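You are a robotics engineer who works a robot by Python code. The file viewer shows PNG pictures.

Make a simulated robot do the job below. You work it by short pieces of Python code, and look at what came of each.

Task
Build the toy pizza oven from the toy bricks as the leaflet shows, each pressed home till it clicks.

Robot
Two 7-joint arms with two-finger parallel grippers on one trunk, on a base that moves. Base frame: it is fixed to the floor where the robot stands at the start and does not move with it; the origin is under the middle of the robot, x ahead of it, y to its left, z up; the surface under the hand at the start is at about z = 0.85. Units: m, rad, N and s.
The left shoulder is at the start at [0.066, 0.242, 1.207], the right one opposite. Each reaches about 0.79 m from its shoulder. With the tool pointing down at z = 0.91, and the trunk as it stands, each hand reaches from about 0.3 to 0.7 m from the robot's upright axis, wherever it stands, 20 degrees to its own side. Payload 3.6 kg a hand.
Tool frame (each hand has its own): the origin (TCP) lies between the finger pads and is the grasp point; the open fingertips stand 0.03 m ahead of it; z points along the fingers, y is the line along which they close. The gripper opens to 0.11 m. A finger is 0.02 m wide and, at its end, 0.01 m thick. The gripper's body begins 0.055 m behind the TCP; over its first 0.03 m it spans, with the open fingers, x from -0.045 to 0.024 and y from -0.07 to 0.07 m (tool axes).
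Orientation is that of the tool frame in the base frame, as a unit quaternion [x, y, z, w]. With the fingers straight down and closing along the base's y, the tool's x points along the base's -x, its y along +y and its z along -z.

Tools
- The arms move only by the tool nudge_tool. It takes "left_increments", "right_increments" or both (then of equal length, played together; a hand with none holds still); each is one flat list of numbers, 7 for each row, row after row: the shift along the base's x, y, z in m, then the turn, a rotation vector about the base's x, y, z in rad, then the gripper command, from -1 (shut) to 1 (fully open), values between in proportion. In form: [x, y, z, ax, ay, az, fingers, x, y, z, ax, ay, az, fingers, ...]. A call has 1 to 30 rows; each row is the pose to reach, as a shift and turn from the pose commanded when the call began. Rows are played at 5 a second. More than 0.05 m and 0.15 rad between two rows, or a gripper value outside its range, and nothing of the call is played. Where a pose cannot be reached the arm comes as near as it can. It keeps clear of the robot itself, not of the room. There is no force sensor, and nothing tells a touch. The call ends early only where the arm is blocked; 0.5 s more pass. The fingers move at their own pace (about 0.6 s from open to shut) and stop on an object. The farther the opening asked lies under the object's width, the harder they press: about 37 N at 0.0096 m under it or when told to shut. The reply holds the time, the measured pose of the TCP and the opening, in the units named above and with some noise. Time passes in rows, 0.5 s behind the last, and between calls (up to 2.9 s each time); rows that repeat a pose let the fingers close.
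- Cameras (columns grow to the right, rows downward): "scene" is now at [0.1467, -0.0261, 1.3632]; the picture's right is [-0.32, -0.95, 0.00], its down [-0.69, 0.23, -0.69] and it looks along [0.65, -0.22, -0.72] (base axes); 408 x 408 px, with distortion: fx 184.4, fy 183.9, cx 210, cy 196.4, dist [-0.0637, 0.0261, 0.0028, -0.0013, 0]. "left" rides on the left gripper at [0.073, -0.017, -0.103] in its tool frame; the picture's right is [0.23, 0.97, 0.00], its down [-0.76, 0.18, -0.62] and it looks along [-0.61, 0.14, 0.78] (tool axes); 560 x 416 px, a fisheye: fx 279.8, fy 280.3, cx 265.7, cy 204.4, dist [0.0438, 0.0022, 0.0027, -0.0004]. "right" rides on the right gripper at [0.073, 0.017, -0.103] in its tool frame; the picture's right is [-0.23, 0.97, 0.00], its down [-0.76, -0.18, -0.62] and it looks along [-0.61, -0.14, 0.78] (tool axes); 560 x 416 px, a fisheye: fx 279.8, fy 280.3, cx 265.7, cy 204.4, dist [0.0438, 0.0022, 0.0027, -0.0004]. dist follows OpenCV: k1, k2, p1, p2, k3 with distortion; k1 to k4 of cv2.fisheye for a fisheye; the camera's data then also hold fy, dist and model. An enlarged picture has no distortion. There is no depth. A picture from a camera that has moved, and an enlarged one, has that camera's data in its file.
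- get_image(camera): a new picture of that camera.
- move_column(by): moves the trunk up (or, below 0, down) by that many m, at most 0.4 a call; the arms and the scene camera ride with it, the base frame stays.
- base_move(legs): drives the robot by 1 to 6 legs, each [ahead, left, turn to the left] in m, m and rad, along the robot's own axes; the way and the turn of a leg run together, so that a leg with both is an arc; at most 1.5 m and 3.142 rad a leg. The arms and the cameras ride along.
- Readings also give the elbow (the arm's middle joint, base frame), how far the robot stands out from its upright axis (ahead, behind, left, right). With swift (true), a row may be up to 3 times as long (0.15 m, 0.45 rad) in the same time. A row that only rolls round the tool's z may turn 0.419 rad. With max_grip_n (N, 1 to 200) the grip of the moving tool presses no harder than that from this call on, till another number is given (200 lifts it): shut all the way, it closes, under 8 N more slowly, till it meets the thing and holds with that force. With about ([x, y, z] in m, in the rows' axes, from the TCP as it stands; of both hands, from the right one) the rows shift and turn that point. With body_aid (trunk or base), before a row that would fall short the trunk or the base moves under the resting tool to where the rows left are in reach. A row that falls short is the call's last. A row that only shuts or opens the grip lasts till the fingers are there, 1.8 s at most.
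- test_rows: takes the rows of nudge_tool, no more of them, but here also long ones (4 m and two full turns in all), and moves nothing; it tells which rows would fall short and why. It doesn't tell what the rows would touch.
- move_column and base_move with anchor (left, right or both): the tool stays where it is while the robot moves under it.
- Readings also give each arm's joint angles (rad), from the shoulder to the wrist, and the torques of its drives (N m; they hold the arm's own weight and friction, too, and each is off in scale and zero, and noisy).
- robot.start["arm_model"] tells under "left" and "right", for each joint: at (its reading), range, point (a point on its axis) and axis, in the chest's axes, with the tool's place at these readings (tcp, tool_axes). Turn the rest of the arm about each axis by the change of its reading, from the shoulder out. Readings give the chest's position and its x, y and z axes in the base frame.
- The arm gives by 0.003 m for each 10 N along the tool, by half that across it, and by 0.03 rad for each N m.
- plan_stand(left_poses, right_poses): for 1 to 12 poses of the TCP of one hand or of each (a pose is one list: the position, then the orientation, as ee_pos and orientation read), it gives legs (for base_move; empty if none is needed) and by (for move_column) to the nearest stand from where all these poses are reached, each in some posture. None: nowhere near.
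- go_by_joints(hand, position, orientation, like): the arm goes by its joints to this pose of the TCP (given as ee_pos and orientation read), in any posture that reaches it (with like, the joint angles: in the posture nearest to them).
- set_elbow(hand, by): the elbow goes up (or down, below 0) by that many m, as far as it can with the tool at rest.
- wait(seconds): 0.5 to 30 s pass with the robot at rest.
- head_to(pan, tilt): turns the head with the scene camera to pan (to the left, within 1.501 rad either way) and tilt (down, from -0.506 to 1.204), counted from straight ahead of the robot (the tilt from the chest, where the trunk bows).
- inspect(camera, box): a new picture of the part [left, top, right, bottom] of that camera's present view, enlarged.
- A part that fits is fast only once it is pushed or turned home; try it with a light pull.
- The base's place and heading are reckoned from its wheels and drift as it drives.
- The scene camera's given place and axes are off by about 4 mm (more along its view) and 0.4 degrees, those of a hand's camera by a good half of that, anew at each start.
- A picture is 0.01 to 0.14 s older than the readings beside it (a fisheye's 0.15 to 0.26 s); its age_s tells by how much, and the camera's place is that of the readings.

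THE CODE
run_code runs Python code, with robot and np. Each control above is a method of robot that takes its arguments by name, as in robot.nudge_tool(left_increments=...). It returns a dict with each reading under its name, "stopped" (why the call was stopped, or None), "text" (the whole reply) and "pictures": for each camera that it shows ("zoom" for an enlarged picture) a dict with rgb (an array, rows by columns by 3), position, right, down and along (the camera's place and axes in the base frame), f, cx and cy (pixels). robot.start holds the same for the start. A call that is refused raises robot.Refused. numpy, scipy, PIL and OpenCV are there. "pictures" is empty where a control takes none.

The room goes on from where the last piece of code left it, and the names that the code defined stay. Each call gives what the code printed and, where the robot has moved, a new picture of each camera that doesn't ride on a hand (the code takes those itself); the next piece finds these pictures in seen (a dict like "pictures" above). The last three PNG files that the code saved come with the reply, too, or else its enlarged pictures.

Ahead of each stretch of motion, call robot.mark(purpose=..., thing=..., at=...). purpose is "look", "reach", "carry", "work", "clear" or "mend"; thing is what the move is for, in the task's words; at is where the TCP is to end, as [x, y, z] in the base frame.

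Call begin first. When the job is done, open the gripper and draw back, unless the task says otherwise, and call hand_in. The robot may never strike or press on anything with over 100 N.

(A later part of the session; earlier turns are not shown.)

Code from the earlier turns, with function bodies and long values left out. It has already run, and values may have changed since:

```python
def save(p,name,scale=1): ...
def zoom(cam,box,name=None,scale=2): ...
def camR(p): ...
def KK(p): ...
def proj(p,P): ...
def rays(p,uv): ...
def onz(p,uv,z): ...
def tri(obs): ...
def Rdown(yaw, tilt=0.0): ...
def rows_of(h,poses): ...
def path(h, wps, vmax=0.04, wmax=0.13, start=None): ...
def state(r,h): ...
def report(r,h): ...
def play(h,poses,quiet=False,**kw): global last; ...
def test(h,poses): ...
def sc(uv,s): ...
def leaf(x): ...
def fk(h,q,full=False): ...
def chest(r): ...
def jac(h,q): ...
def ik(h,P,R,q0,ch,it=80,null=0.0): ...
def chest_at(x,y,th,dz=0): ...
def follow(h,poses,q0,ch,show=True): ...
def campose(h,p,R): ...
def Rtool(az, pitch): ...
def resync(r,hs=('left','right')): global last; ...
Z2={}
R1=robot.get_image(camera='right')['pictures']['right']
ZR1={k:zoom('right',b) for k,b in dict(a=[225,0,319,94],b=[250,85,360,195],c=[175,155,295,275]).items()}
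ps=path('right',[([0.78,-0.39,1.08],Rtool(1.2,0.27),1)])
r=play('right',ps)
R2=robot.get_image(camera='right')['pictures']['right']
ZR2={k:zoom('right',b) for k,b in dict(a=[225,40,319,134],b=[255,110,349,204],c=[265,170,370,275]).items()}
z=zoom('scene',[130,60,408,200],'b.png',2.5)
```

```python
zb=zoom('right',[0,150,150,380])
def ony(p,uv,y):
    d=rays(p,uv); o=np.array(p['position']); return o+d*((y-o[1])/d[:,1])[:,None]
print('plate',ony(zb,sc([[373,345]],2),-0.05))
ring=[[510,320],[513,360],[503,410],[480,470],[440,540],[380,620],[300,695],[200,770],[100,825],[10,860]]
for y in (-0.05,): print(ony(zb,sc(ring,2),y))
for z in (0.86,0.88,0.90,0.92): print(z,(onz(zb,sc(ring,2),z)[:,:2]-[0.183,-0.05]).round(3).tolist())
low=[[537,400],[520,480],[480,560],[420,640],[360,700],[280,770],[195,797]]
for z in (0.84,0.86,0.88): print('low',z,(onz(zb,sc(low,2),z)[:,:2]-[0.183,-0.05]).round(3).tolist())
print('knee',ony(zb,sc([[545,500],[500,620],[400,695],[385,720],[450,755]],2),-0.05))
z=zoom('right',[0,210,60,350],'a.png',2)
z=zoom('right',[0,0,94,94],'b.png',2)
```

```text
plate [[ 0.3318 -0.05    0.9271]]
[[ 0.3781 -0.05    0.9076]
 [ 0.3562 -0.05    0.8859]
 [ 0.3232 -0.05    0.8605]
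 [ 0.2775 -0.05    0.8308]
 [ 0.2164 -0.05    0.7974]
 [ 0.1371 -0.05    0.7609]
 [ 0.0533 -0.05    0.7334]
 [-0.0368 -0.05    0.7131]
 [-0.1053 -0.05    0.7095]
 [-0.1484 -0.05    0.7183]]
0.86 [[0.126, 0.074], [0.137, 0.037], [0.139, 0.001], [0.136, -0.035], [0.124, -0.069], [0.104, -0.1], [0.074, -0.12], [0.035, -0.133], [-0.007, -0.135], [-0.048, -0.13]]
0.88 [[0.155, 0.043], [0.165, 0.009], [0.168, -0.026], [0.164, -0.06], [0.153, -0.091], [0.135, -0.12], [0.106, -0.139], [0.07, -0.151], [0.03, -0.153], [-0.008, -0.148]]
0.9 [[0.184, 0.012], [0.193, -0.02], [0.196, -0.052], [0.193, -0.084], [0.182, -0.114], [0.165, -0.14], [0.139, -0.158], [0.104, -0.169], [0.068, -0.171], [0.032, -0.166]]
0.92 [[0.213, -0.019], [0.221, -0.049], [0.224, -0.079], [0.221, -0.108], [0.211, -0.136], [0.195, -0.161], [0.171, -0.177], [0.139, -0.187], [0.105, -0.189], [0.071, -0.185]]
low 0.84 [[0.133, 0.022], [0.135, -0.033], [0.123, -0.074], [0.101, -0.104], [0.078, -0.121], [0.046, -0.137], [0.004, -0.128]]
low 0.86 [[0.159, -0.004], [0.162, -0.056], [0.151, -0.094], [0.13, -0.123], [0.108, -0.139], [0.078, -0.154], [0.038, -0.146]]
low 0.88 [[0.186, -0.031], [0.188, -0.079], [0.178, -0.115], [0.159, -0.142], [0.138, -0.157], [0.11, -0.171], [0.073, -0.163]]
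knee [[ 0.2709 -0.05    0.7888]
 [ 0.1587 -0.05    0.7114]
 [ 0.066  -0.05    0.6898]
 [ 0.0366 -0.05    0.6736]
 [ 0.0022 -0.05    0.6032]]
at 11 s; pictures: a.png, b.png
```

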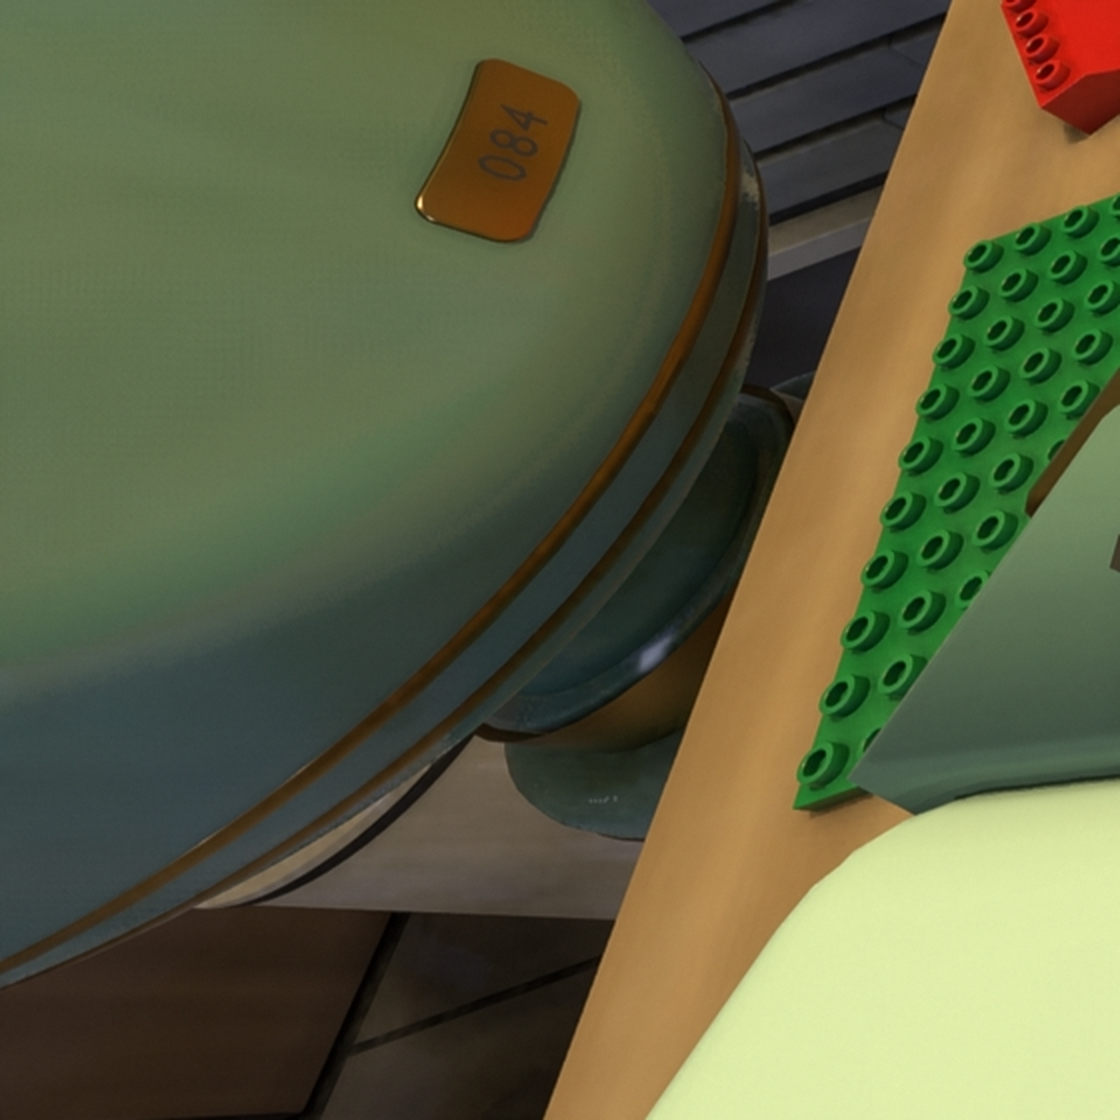

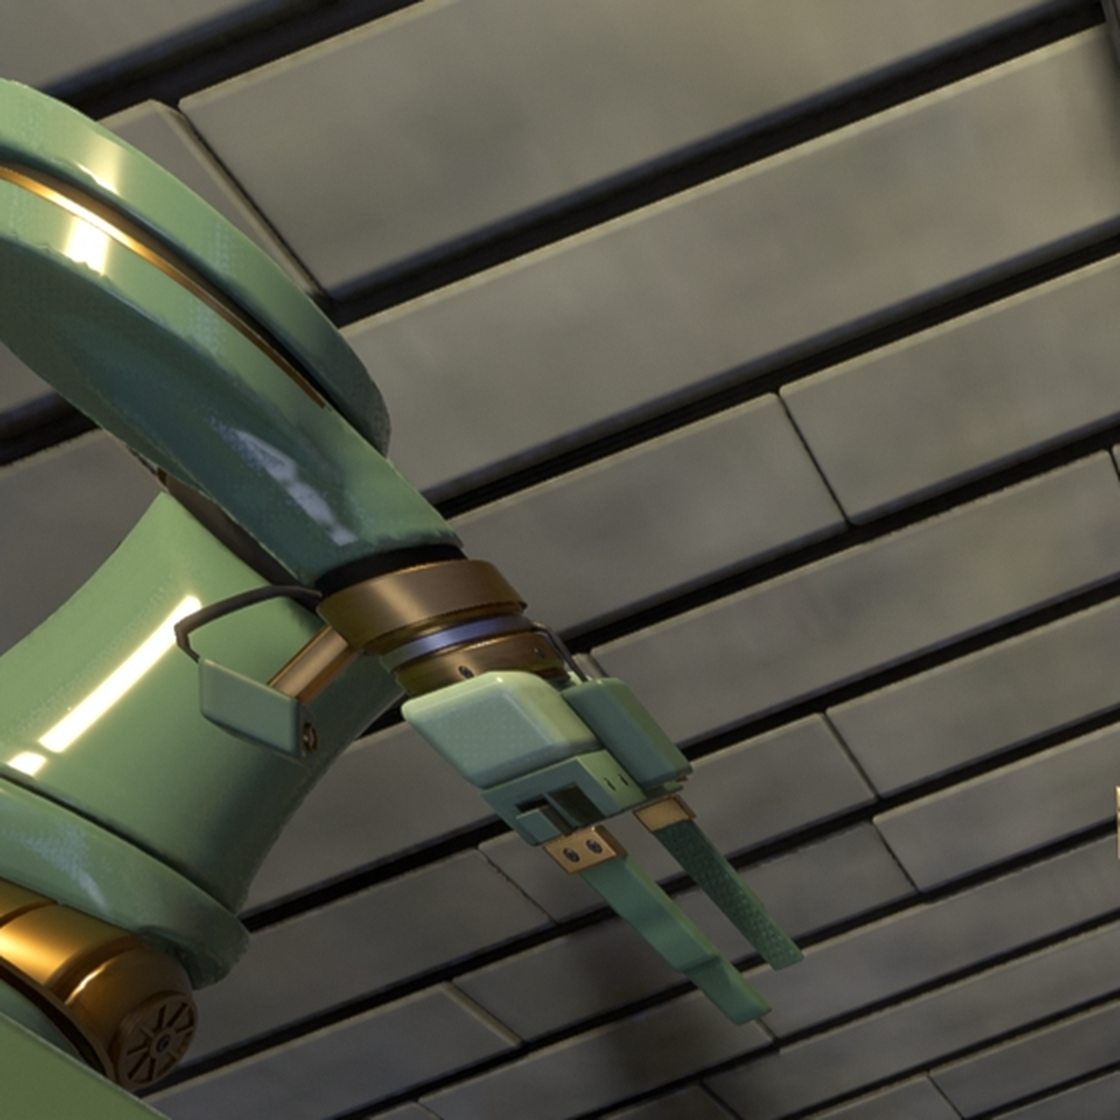

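```python
lib=r'''
import numpy as np, cv2
from scipy.spatial.transform import Rotation as Rot
from scipy.ndimage import map_coordinates, gaussian_filter
from scipy.optimize import least_squares
from PIL import Image
DIM=dict(P=0.016,H=0.0192,T=0.0064,B=0.0048,sr=0.0047,si=0.003,sh=0.0042,gap=0.0001,lip=0.0034)
def T_(p=(0,0,0),R=None):
    T=np.eye(4); T[:3,3]=p
    if R is not None: T[:3,:3]=R.as_matrix() if hasattr(R,'as_matrix') else R
    return T
def Txy(x,y,z,yaw): return T_((x,y,z),Rot.from_rotvec([0,0,yaw]))
def yaw_of(T): return float(np.arctan2(T[1,0],T[0,0]))
def app(T,P): return np.asarray(P)@T[:3,:3].T+T[:3,3]
def geom(kind,D=None):
    # kind=(nx,ny,type); origin at the bottom centre; a slope falls toward -y
    D=D or DIM; nx,ny,ty=kind; P=D['P']; a=nx*P/2-D['gap']; b=ny*P/2-D['gap']; h=D[{'b':'H','s':'H','p':'T','B':'B'}[ty]]
    prof=[(-b,0),(b,0),(b,h),(-b,h)] if ty!='s' else [(-b,0),(b,0),(b,h),(0,h),(-b,D['lip'])]
    V=[np.array([s*a,y,z]) for s in(-1,1) for y,z in prof]; n=len(prof)
    E=[(V[i],V[i+n]) for i in range(n)]+[(V[k+i],V[k+(i+1)%n]) for k in(0,n) for i in range(n)]
    pl=[(np.array([1.,0,0]),a),(np.array([-1.,0,0]),a)]
    for i in range(n):
        (y0,z0),(y1,z1)=prof[i],prof[(i+1)%n]; nn=np.array([0,z1-z0,-(y1-y0)]); nn/=np.linalg.norm(nn); pl.append((nn,nn[1]*y0+nn[2]*z0))
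    st=np.array([[(i-(nx-1)/2)*P,(j-(ny-1)/2)*P,h] for i in range(nx) for j in range(ny) if ty!='s' or j==ny-1])
    return E,pl,st
def samples(kind,D=None,step=0.002,nc=16,bottom=True,inner=True,studs=True):
    D=D or DIM; E,pl,st=geom(kind,D); E0,_,_=geom(kind,DIM); Pp=[];Tt=[];Ty=[]
    for (A,B),(A0,B0) in zip(E,E0):
        low=A0[2]==0 and B0[2]==0
        if low and not bottom: continue
        n=max(2,int(round(np.linalg.norm(B0-A0)/step))); s=(np.arange(n)+0.5)/n
        Pp.append(A+np.outer(s,B-A)); Tt.append(np.tile((B-A)/np.linalg.norm(B-A),(n,1))); Ty+=[1 if low else 0]*n
    an=(np.arange(nc)+0.5)*2*np.pi/nc; u=np.c_[np.cos(an),np.sin(an),0*an]; t=np.c_[-np.sin(an),np.cos(an),0*an]
    if studs:
      for c in st:
        for rr,zz,k in [(D['sr'],D['sh'],2),(D['sr'],0,4)]+([(D['si'],D['sh'],3)] if inner else []):
            Pp.append(c+u*rr+[0,0,zz]); Tt.append(t); Ty+=[k]*nc
    return np.vstack(Pp),np.vstack(Tt),np.array(Ty)
def hidden(P,o,solids,eps=0.0003):
    # P world points, o camera; solids: list of (kind,T) or ('box',T,half)
    hid=np.zeros(len(P),bool)
    for s in solids:
        T=s[1]; Ti=np.linalg.inv(T); p=app(Ti,P); d=app(Ti,o)-p; L=np.linalg.norm(d,axis=1); d=d/L[:,None]
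        if s[0]=='box':
            pl=[(sg*np.eye(3)[i],s[2][i]) for i in range(3) for sg in(1,-1)]; st=[]
        else: _,pl,st=geom(s[0])
        t0=np.zeros(len(P)); t1=L.copy()
        for n,c in pl:
            den=d@n; num=(c-eps*0.3)-p@n; den=np.where(np.abs(den)<1e-12,1e-12,den); t=num/den
            t1=np.where(den>0,np.minimum(t1,t),t1); t0=np.where(den<0,np.maximum(t0,t),t0)
        hid|=t1>t0
        if len(st):
            z0=st[0,2]; dz=np.where(np.abs(d[:,2])<1e-9,1e-9,d[:,2]); ta=(z0-p[:,2])/dz; tb=(z0+DIM['sh']-eps-p[:,2])/dz
            lo=np.maximum(np.minimum(ta,tb),0); hi=np.minimum(np.maximum(ta,tb),L); m=np.where((hi>lo)&~hid)[0]
            if len(m):
                q=p[m,None,:2]-st[None,:,:2]; dd=d[m,:2]; tt=-(q*dd[:,None]).sum(2)/((dd**2).sum(1)[:,None]+1e-12)
                tt=np.clip(tt,lo[m,None],hi[m,None]); r=np.linalg.norm(q+tt[...,None]*dd[:,None],axis=2)
                hid[m]|=(r<DIM['sr']-eps).any(1)
    return hid
'''
open('/workdir/vis1.py','w').write(lib); exec(lib)
def grads(p,sig):
    key=('g',sig)
    if key not in p:
        im=np.sqrt(p['rgb'].astype(np.float32)/255+0.01)
        p[key]=(gaussian_filter(im,(sig,sig,0),order=(0,1,0)),gaussian_filter(im,(sig,sig,0),order=(1,0,0)))
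    return p[key]
def gsample(p,sig,uv,n):
    gx,gy=grads(p,sig); sh=uv.shape[:-1]; U=uv.reshape(-1,2).astype(np.float32)
    N=len(U); W=1000; pad=(-N)%W; U=np.r_[U,np.zeros((pad,2),np.float32)].reshape(-1,W,2)
    a=cv2.remap(gx,U,None,cv2.INTER_LINEAR).reshape(-1,3)[:N].reshape(*sh,3); b=cv2.remap(gy,U,None,cv2.INTER_LINEAR).reshape(-1,3)[:N].reshape(*sh,3)
    return np.linalg.norm(a*n[...,0:1]+b*n[...,1:2],axis=-1)
def vis_samples(p,kind,T,occ=(),D=None,**kw):
    P,Tt,Ty=samples(kind,D,**kw); W=app(T,P); o=np.array(p['position'])
    front=((W-o)@camR(p)[2])>0.02
    uv=proj(p,W); h,w=p['rgb'].shape[:2]
    ok=front&(uv[:,0]>3)&(uv[:,0]<w-4)&(uv[:,1]>3)&(uv[:,1]<h-4)
    P0=samples(kind,None,**kw)[0]; idx=np.where(ok)[0]
    if len(idx): ok[idx]&=~hidden(app(T,P0[idx]),o,[(kind,T)]+list(occ))
    return P,Tt,Ty,ok
def normals(p,W,Tw):
    uv=proj(p,W); t=proj(p,W+Tw*1e-4)-uv; t/=np.linalg.norm(t,axis=1)[:,None]+1e-12
    return uv,np.c_[-t[:,1],t[:,0]]
def match(p,W,Tw,rng,sig=0.8):
    uv,n=normals(p,W,Tw); s=np.arange(-rng,rng+0.01,0.25 if rng<5 else 0.5)
    g=gsample(p,sig,uv[:,None]+n[:,None]*s[None,:,None],n[:,None])
    pk=np.zeros_like(g,bool); pk[:,1:-1]=(g[:,1:-1]>=g[:,2:])&(g[:,1:-1]>g[:,:-2])
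    sc_=np.where(pk,np.sqrt(g)*np.exp(-0.5*(s/(0.7*rng))**2),0); k=sc_.argmax(1); i=np.arange(len(k)); k=np.clip(k,1,len(s)-2)
    a,b,c=g[i,k-1],g[i,k],g[i,k+1]; off=s[k]+np.clip(0.5*(a-c)/(a-2*b+c-1e-12),-1,1)*(s[1]-s[0])
    w=np.where(sc_.max(1)>0,np.clip(b/0.02,0,1),0); w[b<0.003]=0
    return uv+n*off[:,None],n,w
def overlay(p,items,name,scale=2,occ=(),crop=None):
    im=cv2.resize(p['rgb'],None,fx=scale,fy=scale,interpolation=cv2.INTER_CUBIC)
    for k,(kind,T) in enumerate(items):
        P,Tt,Ty,ok=vis_samples(p,kind,T,list(occ)+[it for j,it in enumerate(items) if j!=k],step=0.001,nc=20)
        if not ok.any(): continue
        for u in (proj(p,app(T,P[ok]))+0.5)*scale-0.5: cv2.circle(im,(int(u[0]*16),int(u[1]*16)),14,(0,255,255),-1,cv2.LINE_AA,4)
    if crop: im=im[crop[1]:crop[3],crop[0]:crop[2]]
    if name: Image.fromarray(im).save(name)
    return im
save(Z2['plate'],'a.png',2.8); save(ZR1['b'],'b.png',2); save(ZR2['a'],'c.png',2)
```

```text
at 11 s; pictures: a.png, b.png, c.png
```

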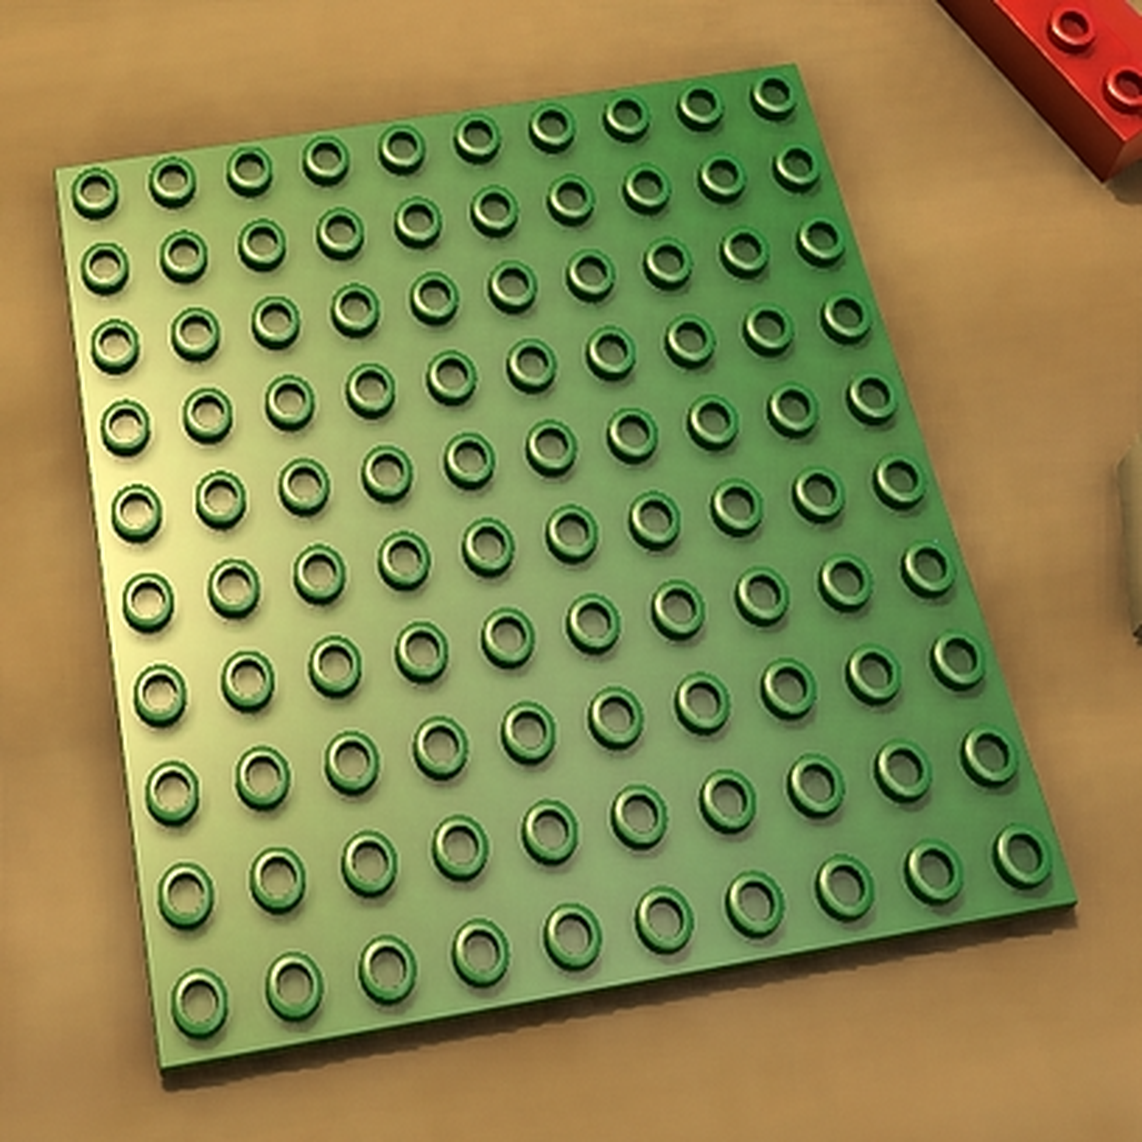

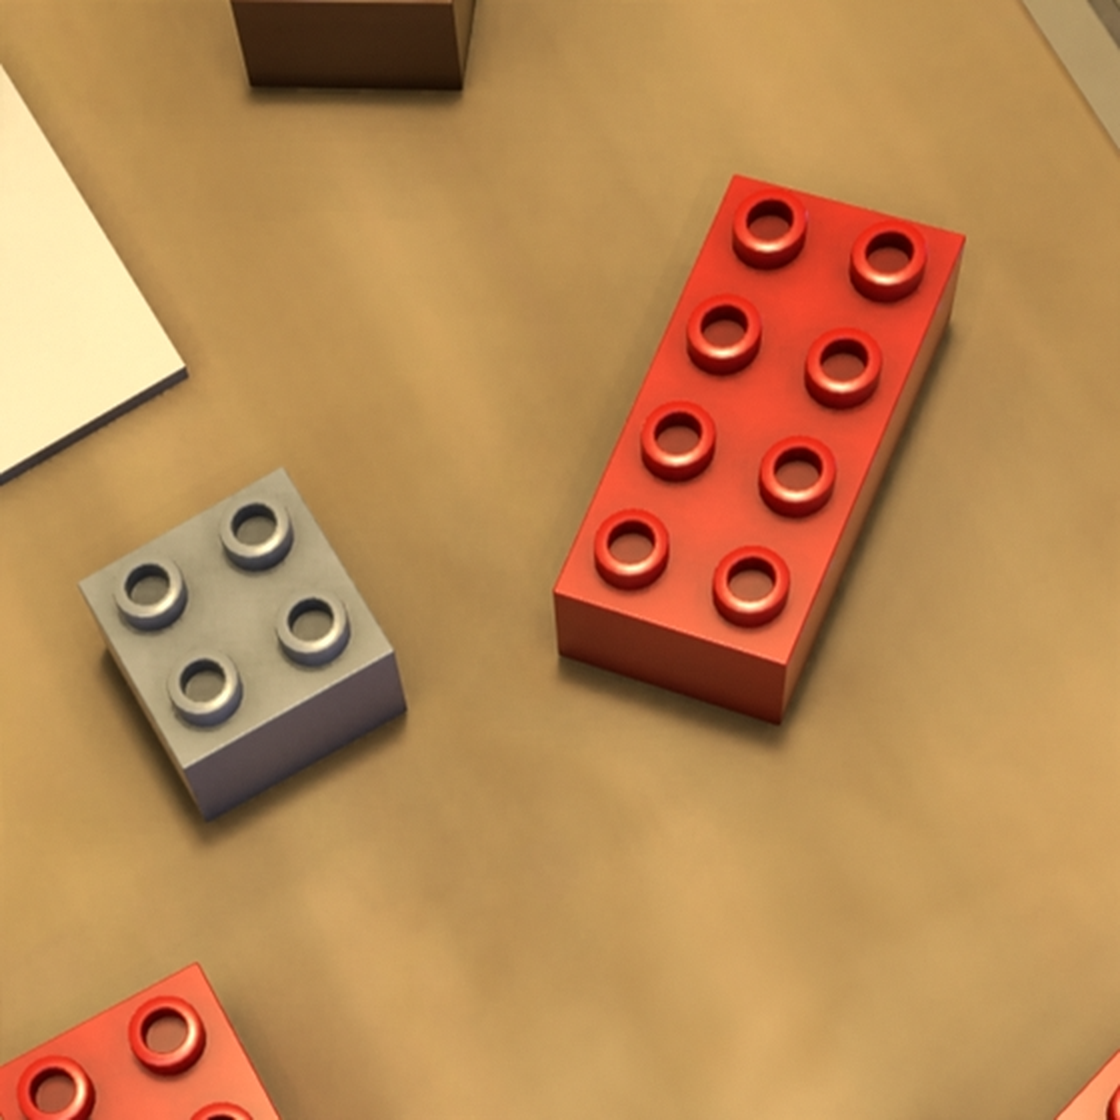

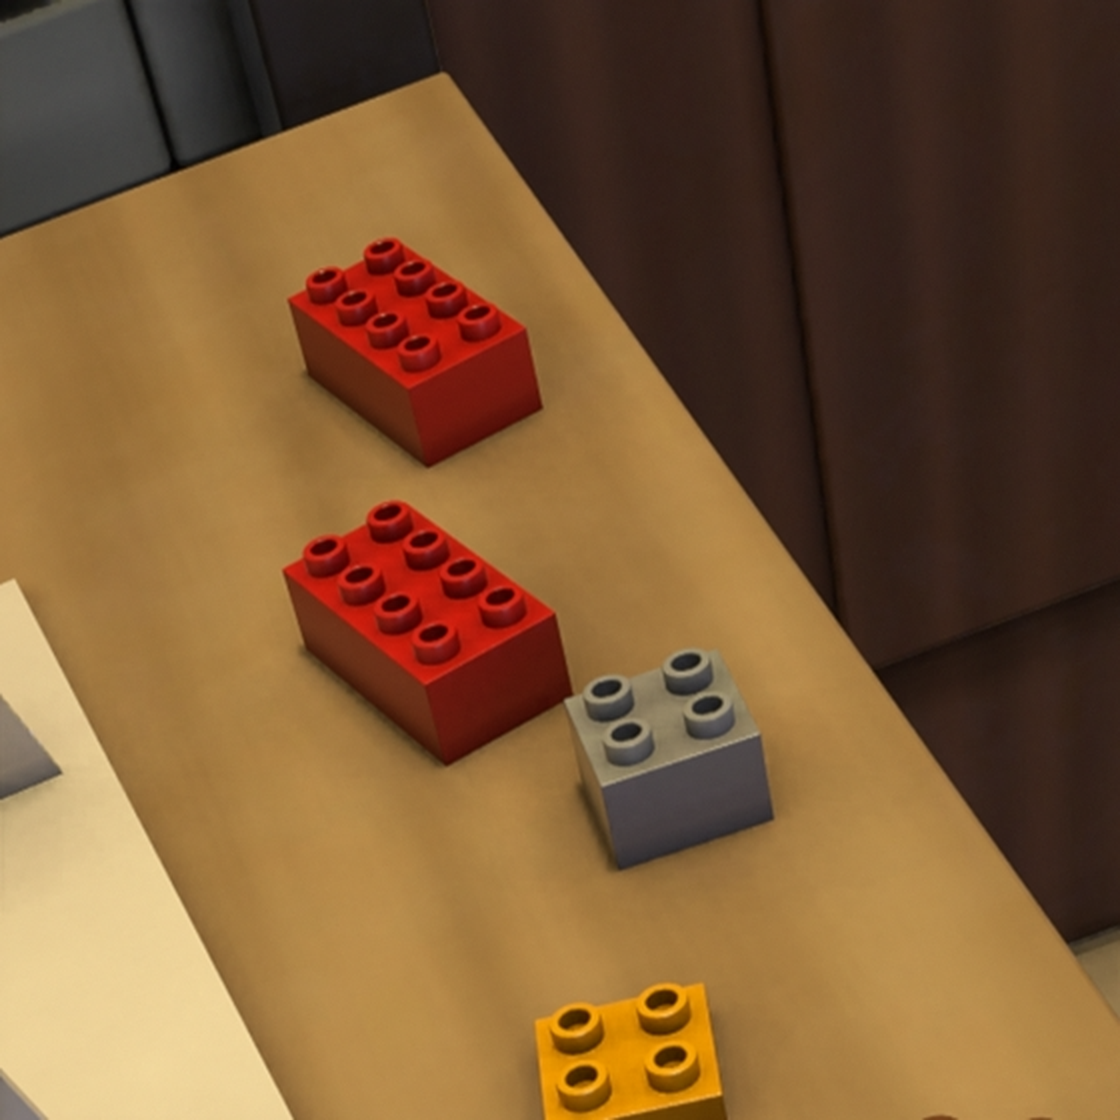

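```python
def from_corners(p,uv,kind,z0=0.85):
    # uv: top-face corners in order round the face, the first edge along the model's x
    h=DIM[{'b':'H','s':'H','p':'T','B':'B'}[kind[2]]]
    W=onz(p,uv,z0+h); c=W.mean(0); d=(W[1]-W[0])+(W[2]-W[3])
    return Txy(c[0],c[1],z0,np.arctan2(d[1],d[0]))
def perturb(T,x,dof):
    v=np.zeros(6); v[dof]=x
    T2=T.copy(); T2[:3,3]+=v[:3]*1e-3; T2[:3,:3]=cv2.Rodrigues(v[3:]*1e-2)[0]@T[:3,:3]; return T2
TW={0:1.5,1:0.7,2:0.8,3:0.5,4:0.5}
def fit(views,parts,T,dof=[0,1,5],rngs=(8,5,3,2,1.5),occ=(),dims=(),prior=None,verbose=False,tw=TW,**kw):
    # views: pictures; parts: list of (kind,T_local) that move with T; occ: fixed occluders, or a function of the picture
    if isinstance(views,dict): views=[views]
    if isinstance(parts,tuple): parts=[(parts,np.eye(4))]
    D=dict(DIM); T0=T.copy()
    for rng in rngs:
        data=[]
        for p in views:
            oc=list(occ(p) if callable(occ) else occ)
            for k,(kind,Tl) in enumerate(parts):
                P,Tt,Ty,ok=vis_samples(p,kind,T@Tl,oc+[(kk,T@tl) for j,(kk,tl) in enumerate(parts) if j!=k],D=D,**kw)
                ok&=np.array([tw[t]>0 for t in Ty])
                if ok.sum()<3: continue
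                tgt,n,w=match(p,app(T@Tl,P[ok]),Tt[ok]@(T@Tl)[:3,:3].T,rng,sig=0.8 if rng<4 else 1.3)
                data.append((p,kind,Tl,ok,app(Tl,P[ok]),tgt,n,w*np.array([tw[t] for t in Ty[ok]])))
        if not data: return None,None
        def res(x,raw=False):
            T2=perturb(T,x[:len(dof)],dof); D2=dict(D); out=[];ws=[]
            for k,v in zip(dims,x[len(dof):]): D2[k]=D[k]+v*1e-3
            for p,kind,Tl,ok,P,tgt,n,w in data:
                if dims: P=app(Tl,samples(kind,D2,**kw)[0][ok])
                out.append(((proj(p,app(T2,P))-tgt)*n).sum(1)); ws.append(w)
            e=np.concatenate(out); w=np.concatenate(ws)
            if raw: return e,w
            c=max(0.4,rng*0.3); e=np.sign(e)*c*np.sqrt(np.log1p((e/c)**2))*np.sqrt(w)
            if prior is not None:
                dv=np.r_[(T2[:3,3]-T0[:3,3])*1e3,Rot.from_matrix(T2[:3,:3]@T0[:3,:3].T).as_rotvec()*1e2]; e=np.r_[e,dv/np.array(prior)]
            return e
        s=least_squares(res,np.zeros(len(dof)+len(dims)),method='lm',max_nfev=200,diff_step=None)
        e,w=res(s.x,True); T=perturb(T,s.x[:len(dof)],dof)
        for k,v in zip(dims,s.x[len(dof):]): D[k]+=v*1e-3
    info=dict(n=int((w>0.1).sum()),of=len(w),inl=round(float(((np.abs(e)<0.7)&(w>0.05)).mean()),2),med=round(float(np.median(np.abs(e[w>0]))),2))
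    if dims: info['D']={k:round(D[k]*1000,2) for k in dims}
    return T,info
def pp(T):
    R=Rot.from_matrix(T[:3,:3]); y=yaw_of(T); t=(R*Rot.from_rotvec([0,0,-y])).as_rotvec()
    return '[%.4f %.4f %.4f] yaw %.4f tilt [%.4f %.4f]'%(*T[:3,3],y,t[0],t[1])
K24=(4,2,'b');K22=(2,2,'b');K26=(6,2,'b');KP22=(2,2,'p');KP46=(6,4,'p');KS24=(4,2,'s');KS22=(2,2,'s');KB=(10,10,'B')
p=ZR1['b']
Ta=from_corners(p,sc([[555,593],[734,174],[966,237],[787,664]],2),K24)
Ta,i=fit(p,K24,Ta,dof=[0,1,2,5],dims=['H','sr','si','sh','gap'],rngs=(8,5,3,3,2,2,1.5)); print(pp(Ta),i)
Tb=from_corners(p,sc([[79,583],[283,467],[394,650],[186,769]],2),K22)
Tb,i=fit(p,K22,Tb,dof=[0,1,2,5],dims=['H','sr','si','sh','gap'],rngs=(8,5,3,3,2,2,1.5)); print(pp(Tb),i)
overlay(p,[(K24,Ta),(K22,Tb)],'a.png')
p=ZR2['a']
Tc=from_corners(p,sc([[428,680],[283,571],[408,510],[555,613]],2),K24)
Tc,i=fit(p,K24,Tc,dof=[0,1,2,5],dims=['H','sr','si','sh','gap'],rngs=(8,5,3,3,2,2,1.5)); print(pp(Tc),i)
overlay(p,[(K24,Tc)],'c.png')
p=Z2['plate']
TB=from_corners(p,sc([[162,1067],[1076,902],[797,63],[54,168]],2.8),KB)
TB,i=fit(p,KB,TB,dof=[0,1,2,5],dims=['B','sr','si','sh'],rngs=(5,3,3,2,2,1.5)); print(pp(TB),i)
overlay(p,[(KB,TB)],'b.png',2.8);
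```

```text
[0.8728 -0.3130 0.8512] yaw 0.5854 tilt [0.0000 0.0000] {'n': 501, 'of': 508, 'inl': 0.86, 'med': 0.32, 'D': {'H': np.float64(18.85), 'sr': np.float64(4.64), 'si': np.float64(3.03), 'sh': np.float64(3.99), 'gap': np.float64(0.36)}}
[0.8027 -0.2952 0.8514] yaw -0.0927 tilt [0.0000 0.0000] {'n': 234, 'of': 292, 'inl': 0.67, 'med': 0.21, 'D': {'H': np.float64(19.08), 'sr': np.float64(3.73), 'si': np.float64(3.74), 'sh': np.float64(2.44), 'gap': np.float64(0.36)}}
[0.9189 0.0613 0.8503] yaw 1.6714 tilt [0.0000 0.0000] {'n': 477, 'of': 501, 'inl': 0.91, 'med': 0.17, 'D': {'H': np.float64(18.72), 'sr': np.float64(2.77), 'si': np.float64(2.78), 'sh': np.float64(4.32), 'gap': np.float64(0.32)}}
[0.4817 -0.1856 0.8558] yaw -1.7406 tilt [-0.0000 -0.0000] {'n': 4600, 'of': 4659, 'inl': 0.73, 'med': 0.43, 'D': {'B': np.float64(-1.35), 'sr': np.float64(3.76), 'si': np.float64(3.75), 'sh': np.float64(2.19)}}
at 11 s; pictures: a.png, c.png, b.png
```

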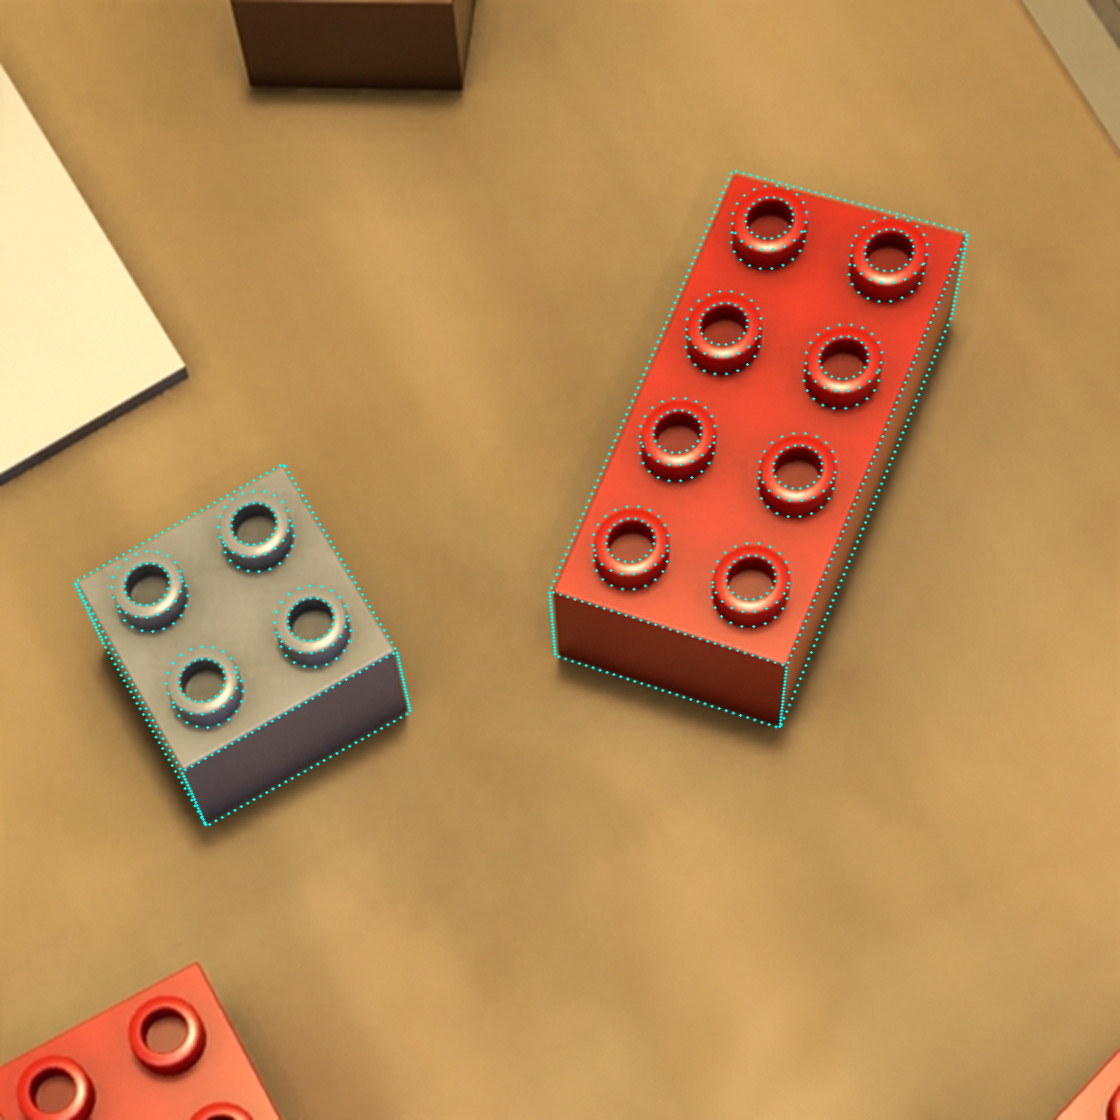

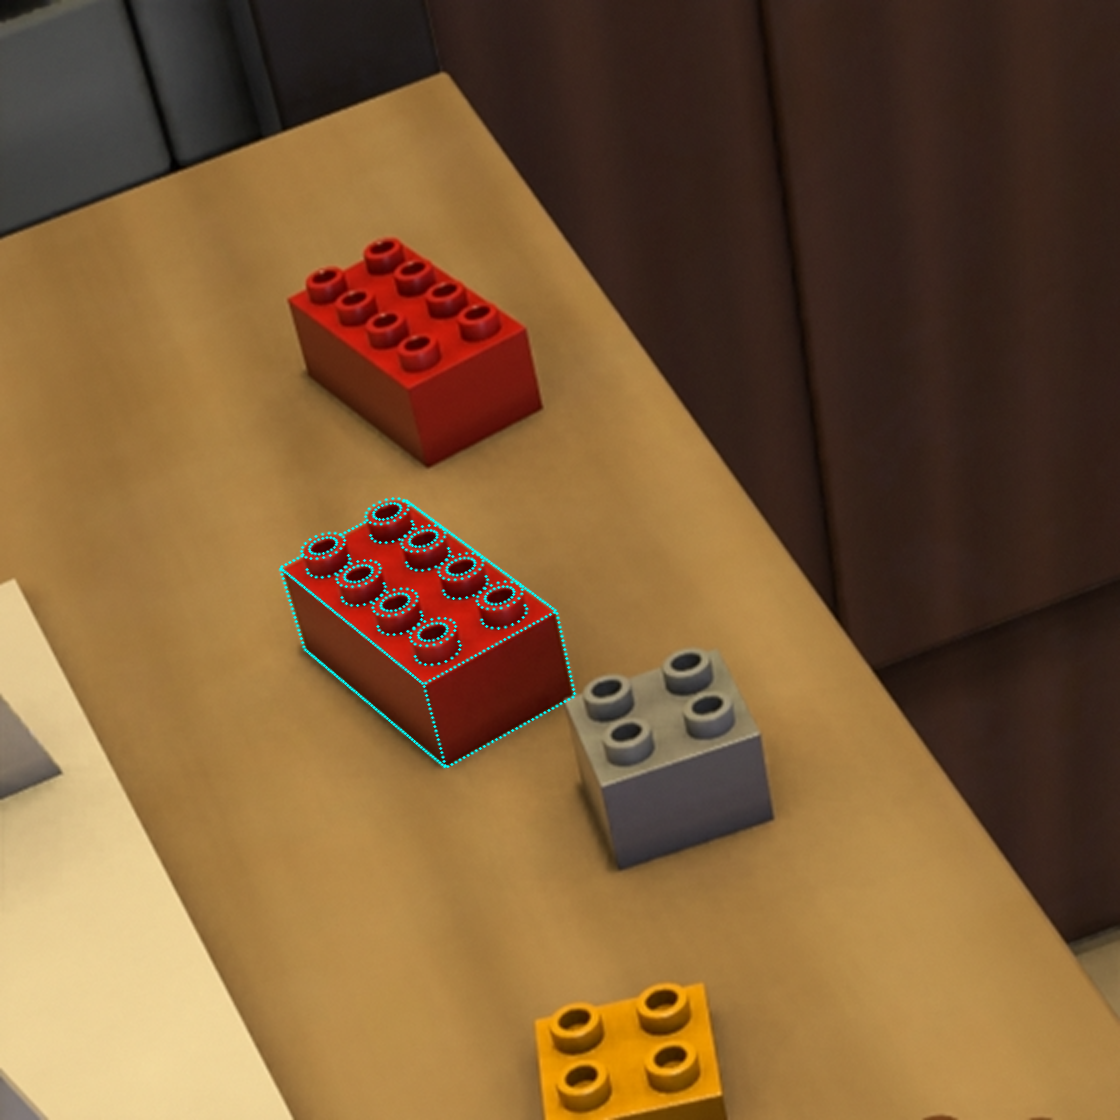

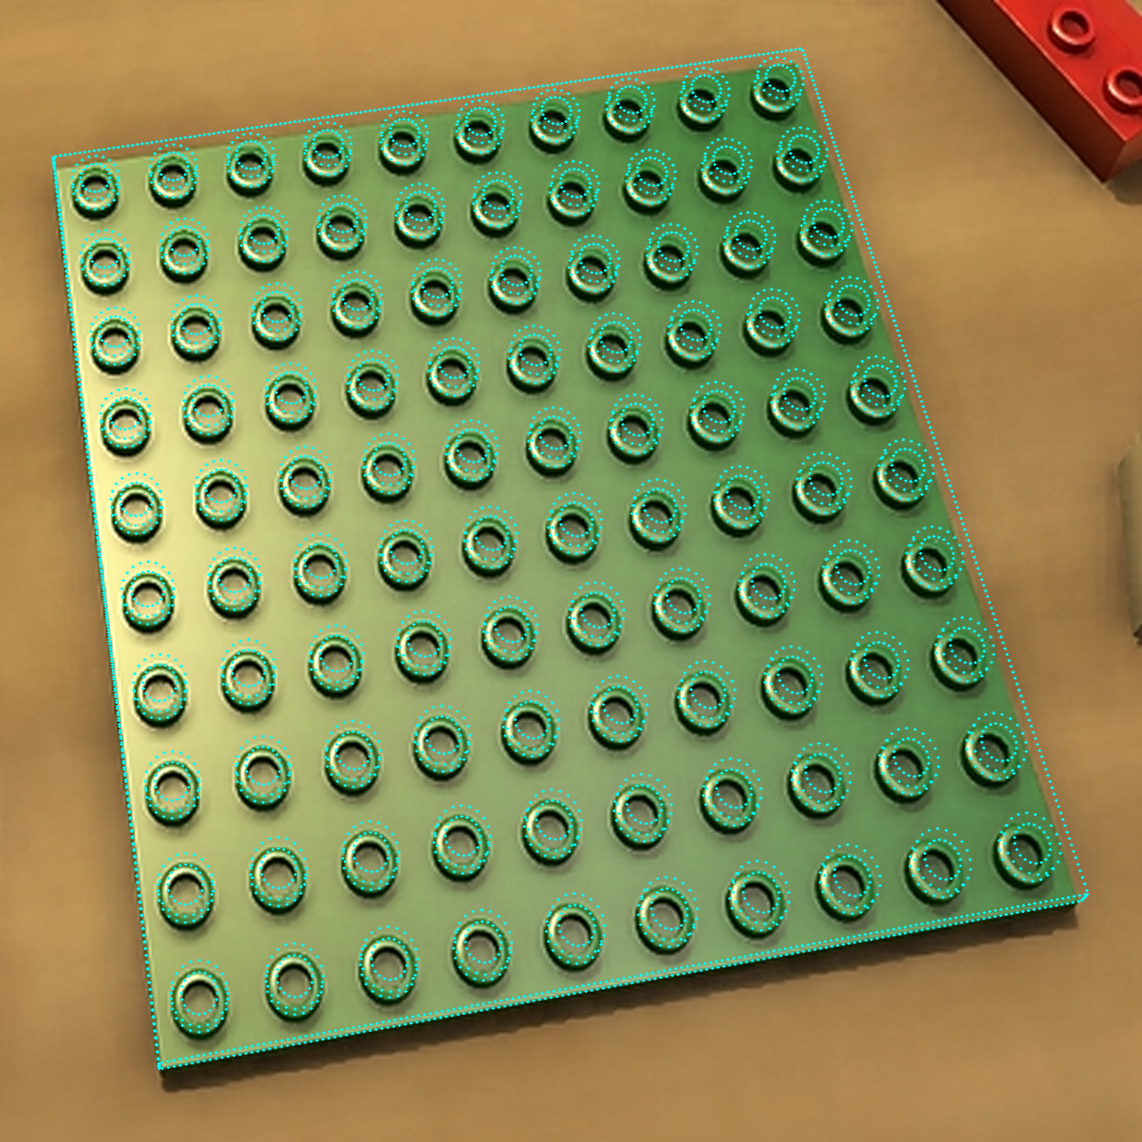

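```python
DIM.update(gap=0.0003,sr=0.00465,si=0.0029,sh=0.0042,H=0.0192,B=0.004)
TW.update({0:1.5,1:0.7,2:0.0,3:0.8,4:0.6})
def tile(ps,name,s=2,cols=2):
    ims=[cv2.resize(p['rgb'] if isinstance(p,dict) else p,(s,s),interpolation=cv2.INTER_CUBIC) for p in ps]
    while len(ims)%cols: ims.append(ims[0]*0)
    Image.fromarray(np.vstack([np.hstack(ims[i:i+cols]) for i in range(0,len(ims),cols)])).save(name)
tile([Z2['far'],Z2['mid'],Z2['near'],Z2['left1']],'a.png',612)
tile([Z2['left2'],ZR1['a'],ZR2['b'],ZR1['c']],'b.png',612)
```

```text
at 11 s; pictures: a.png, b.png
```

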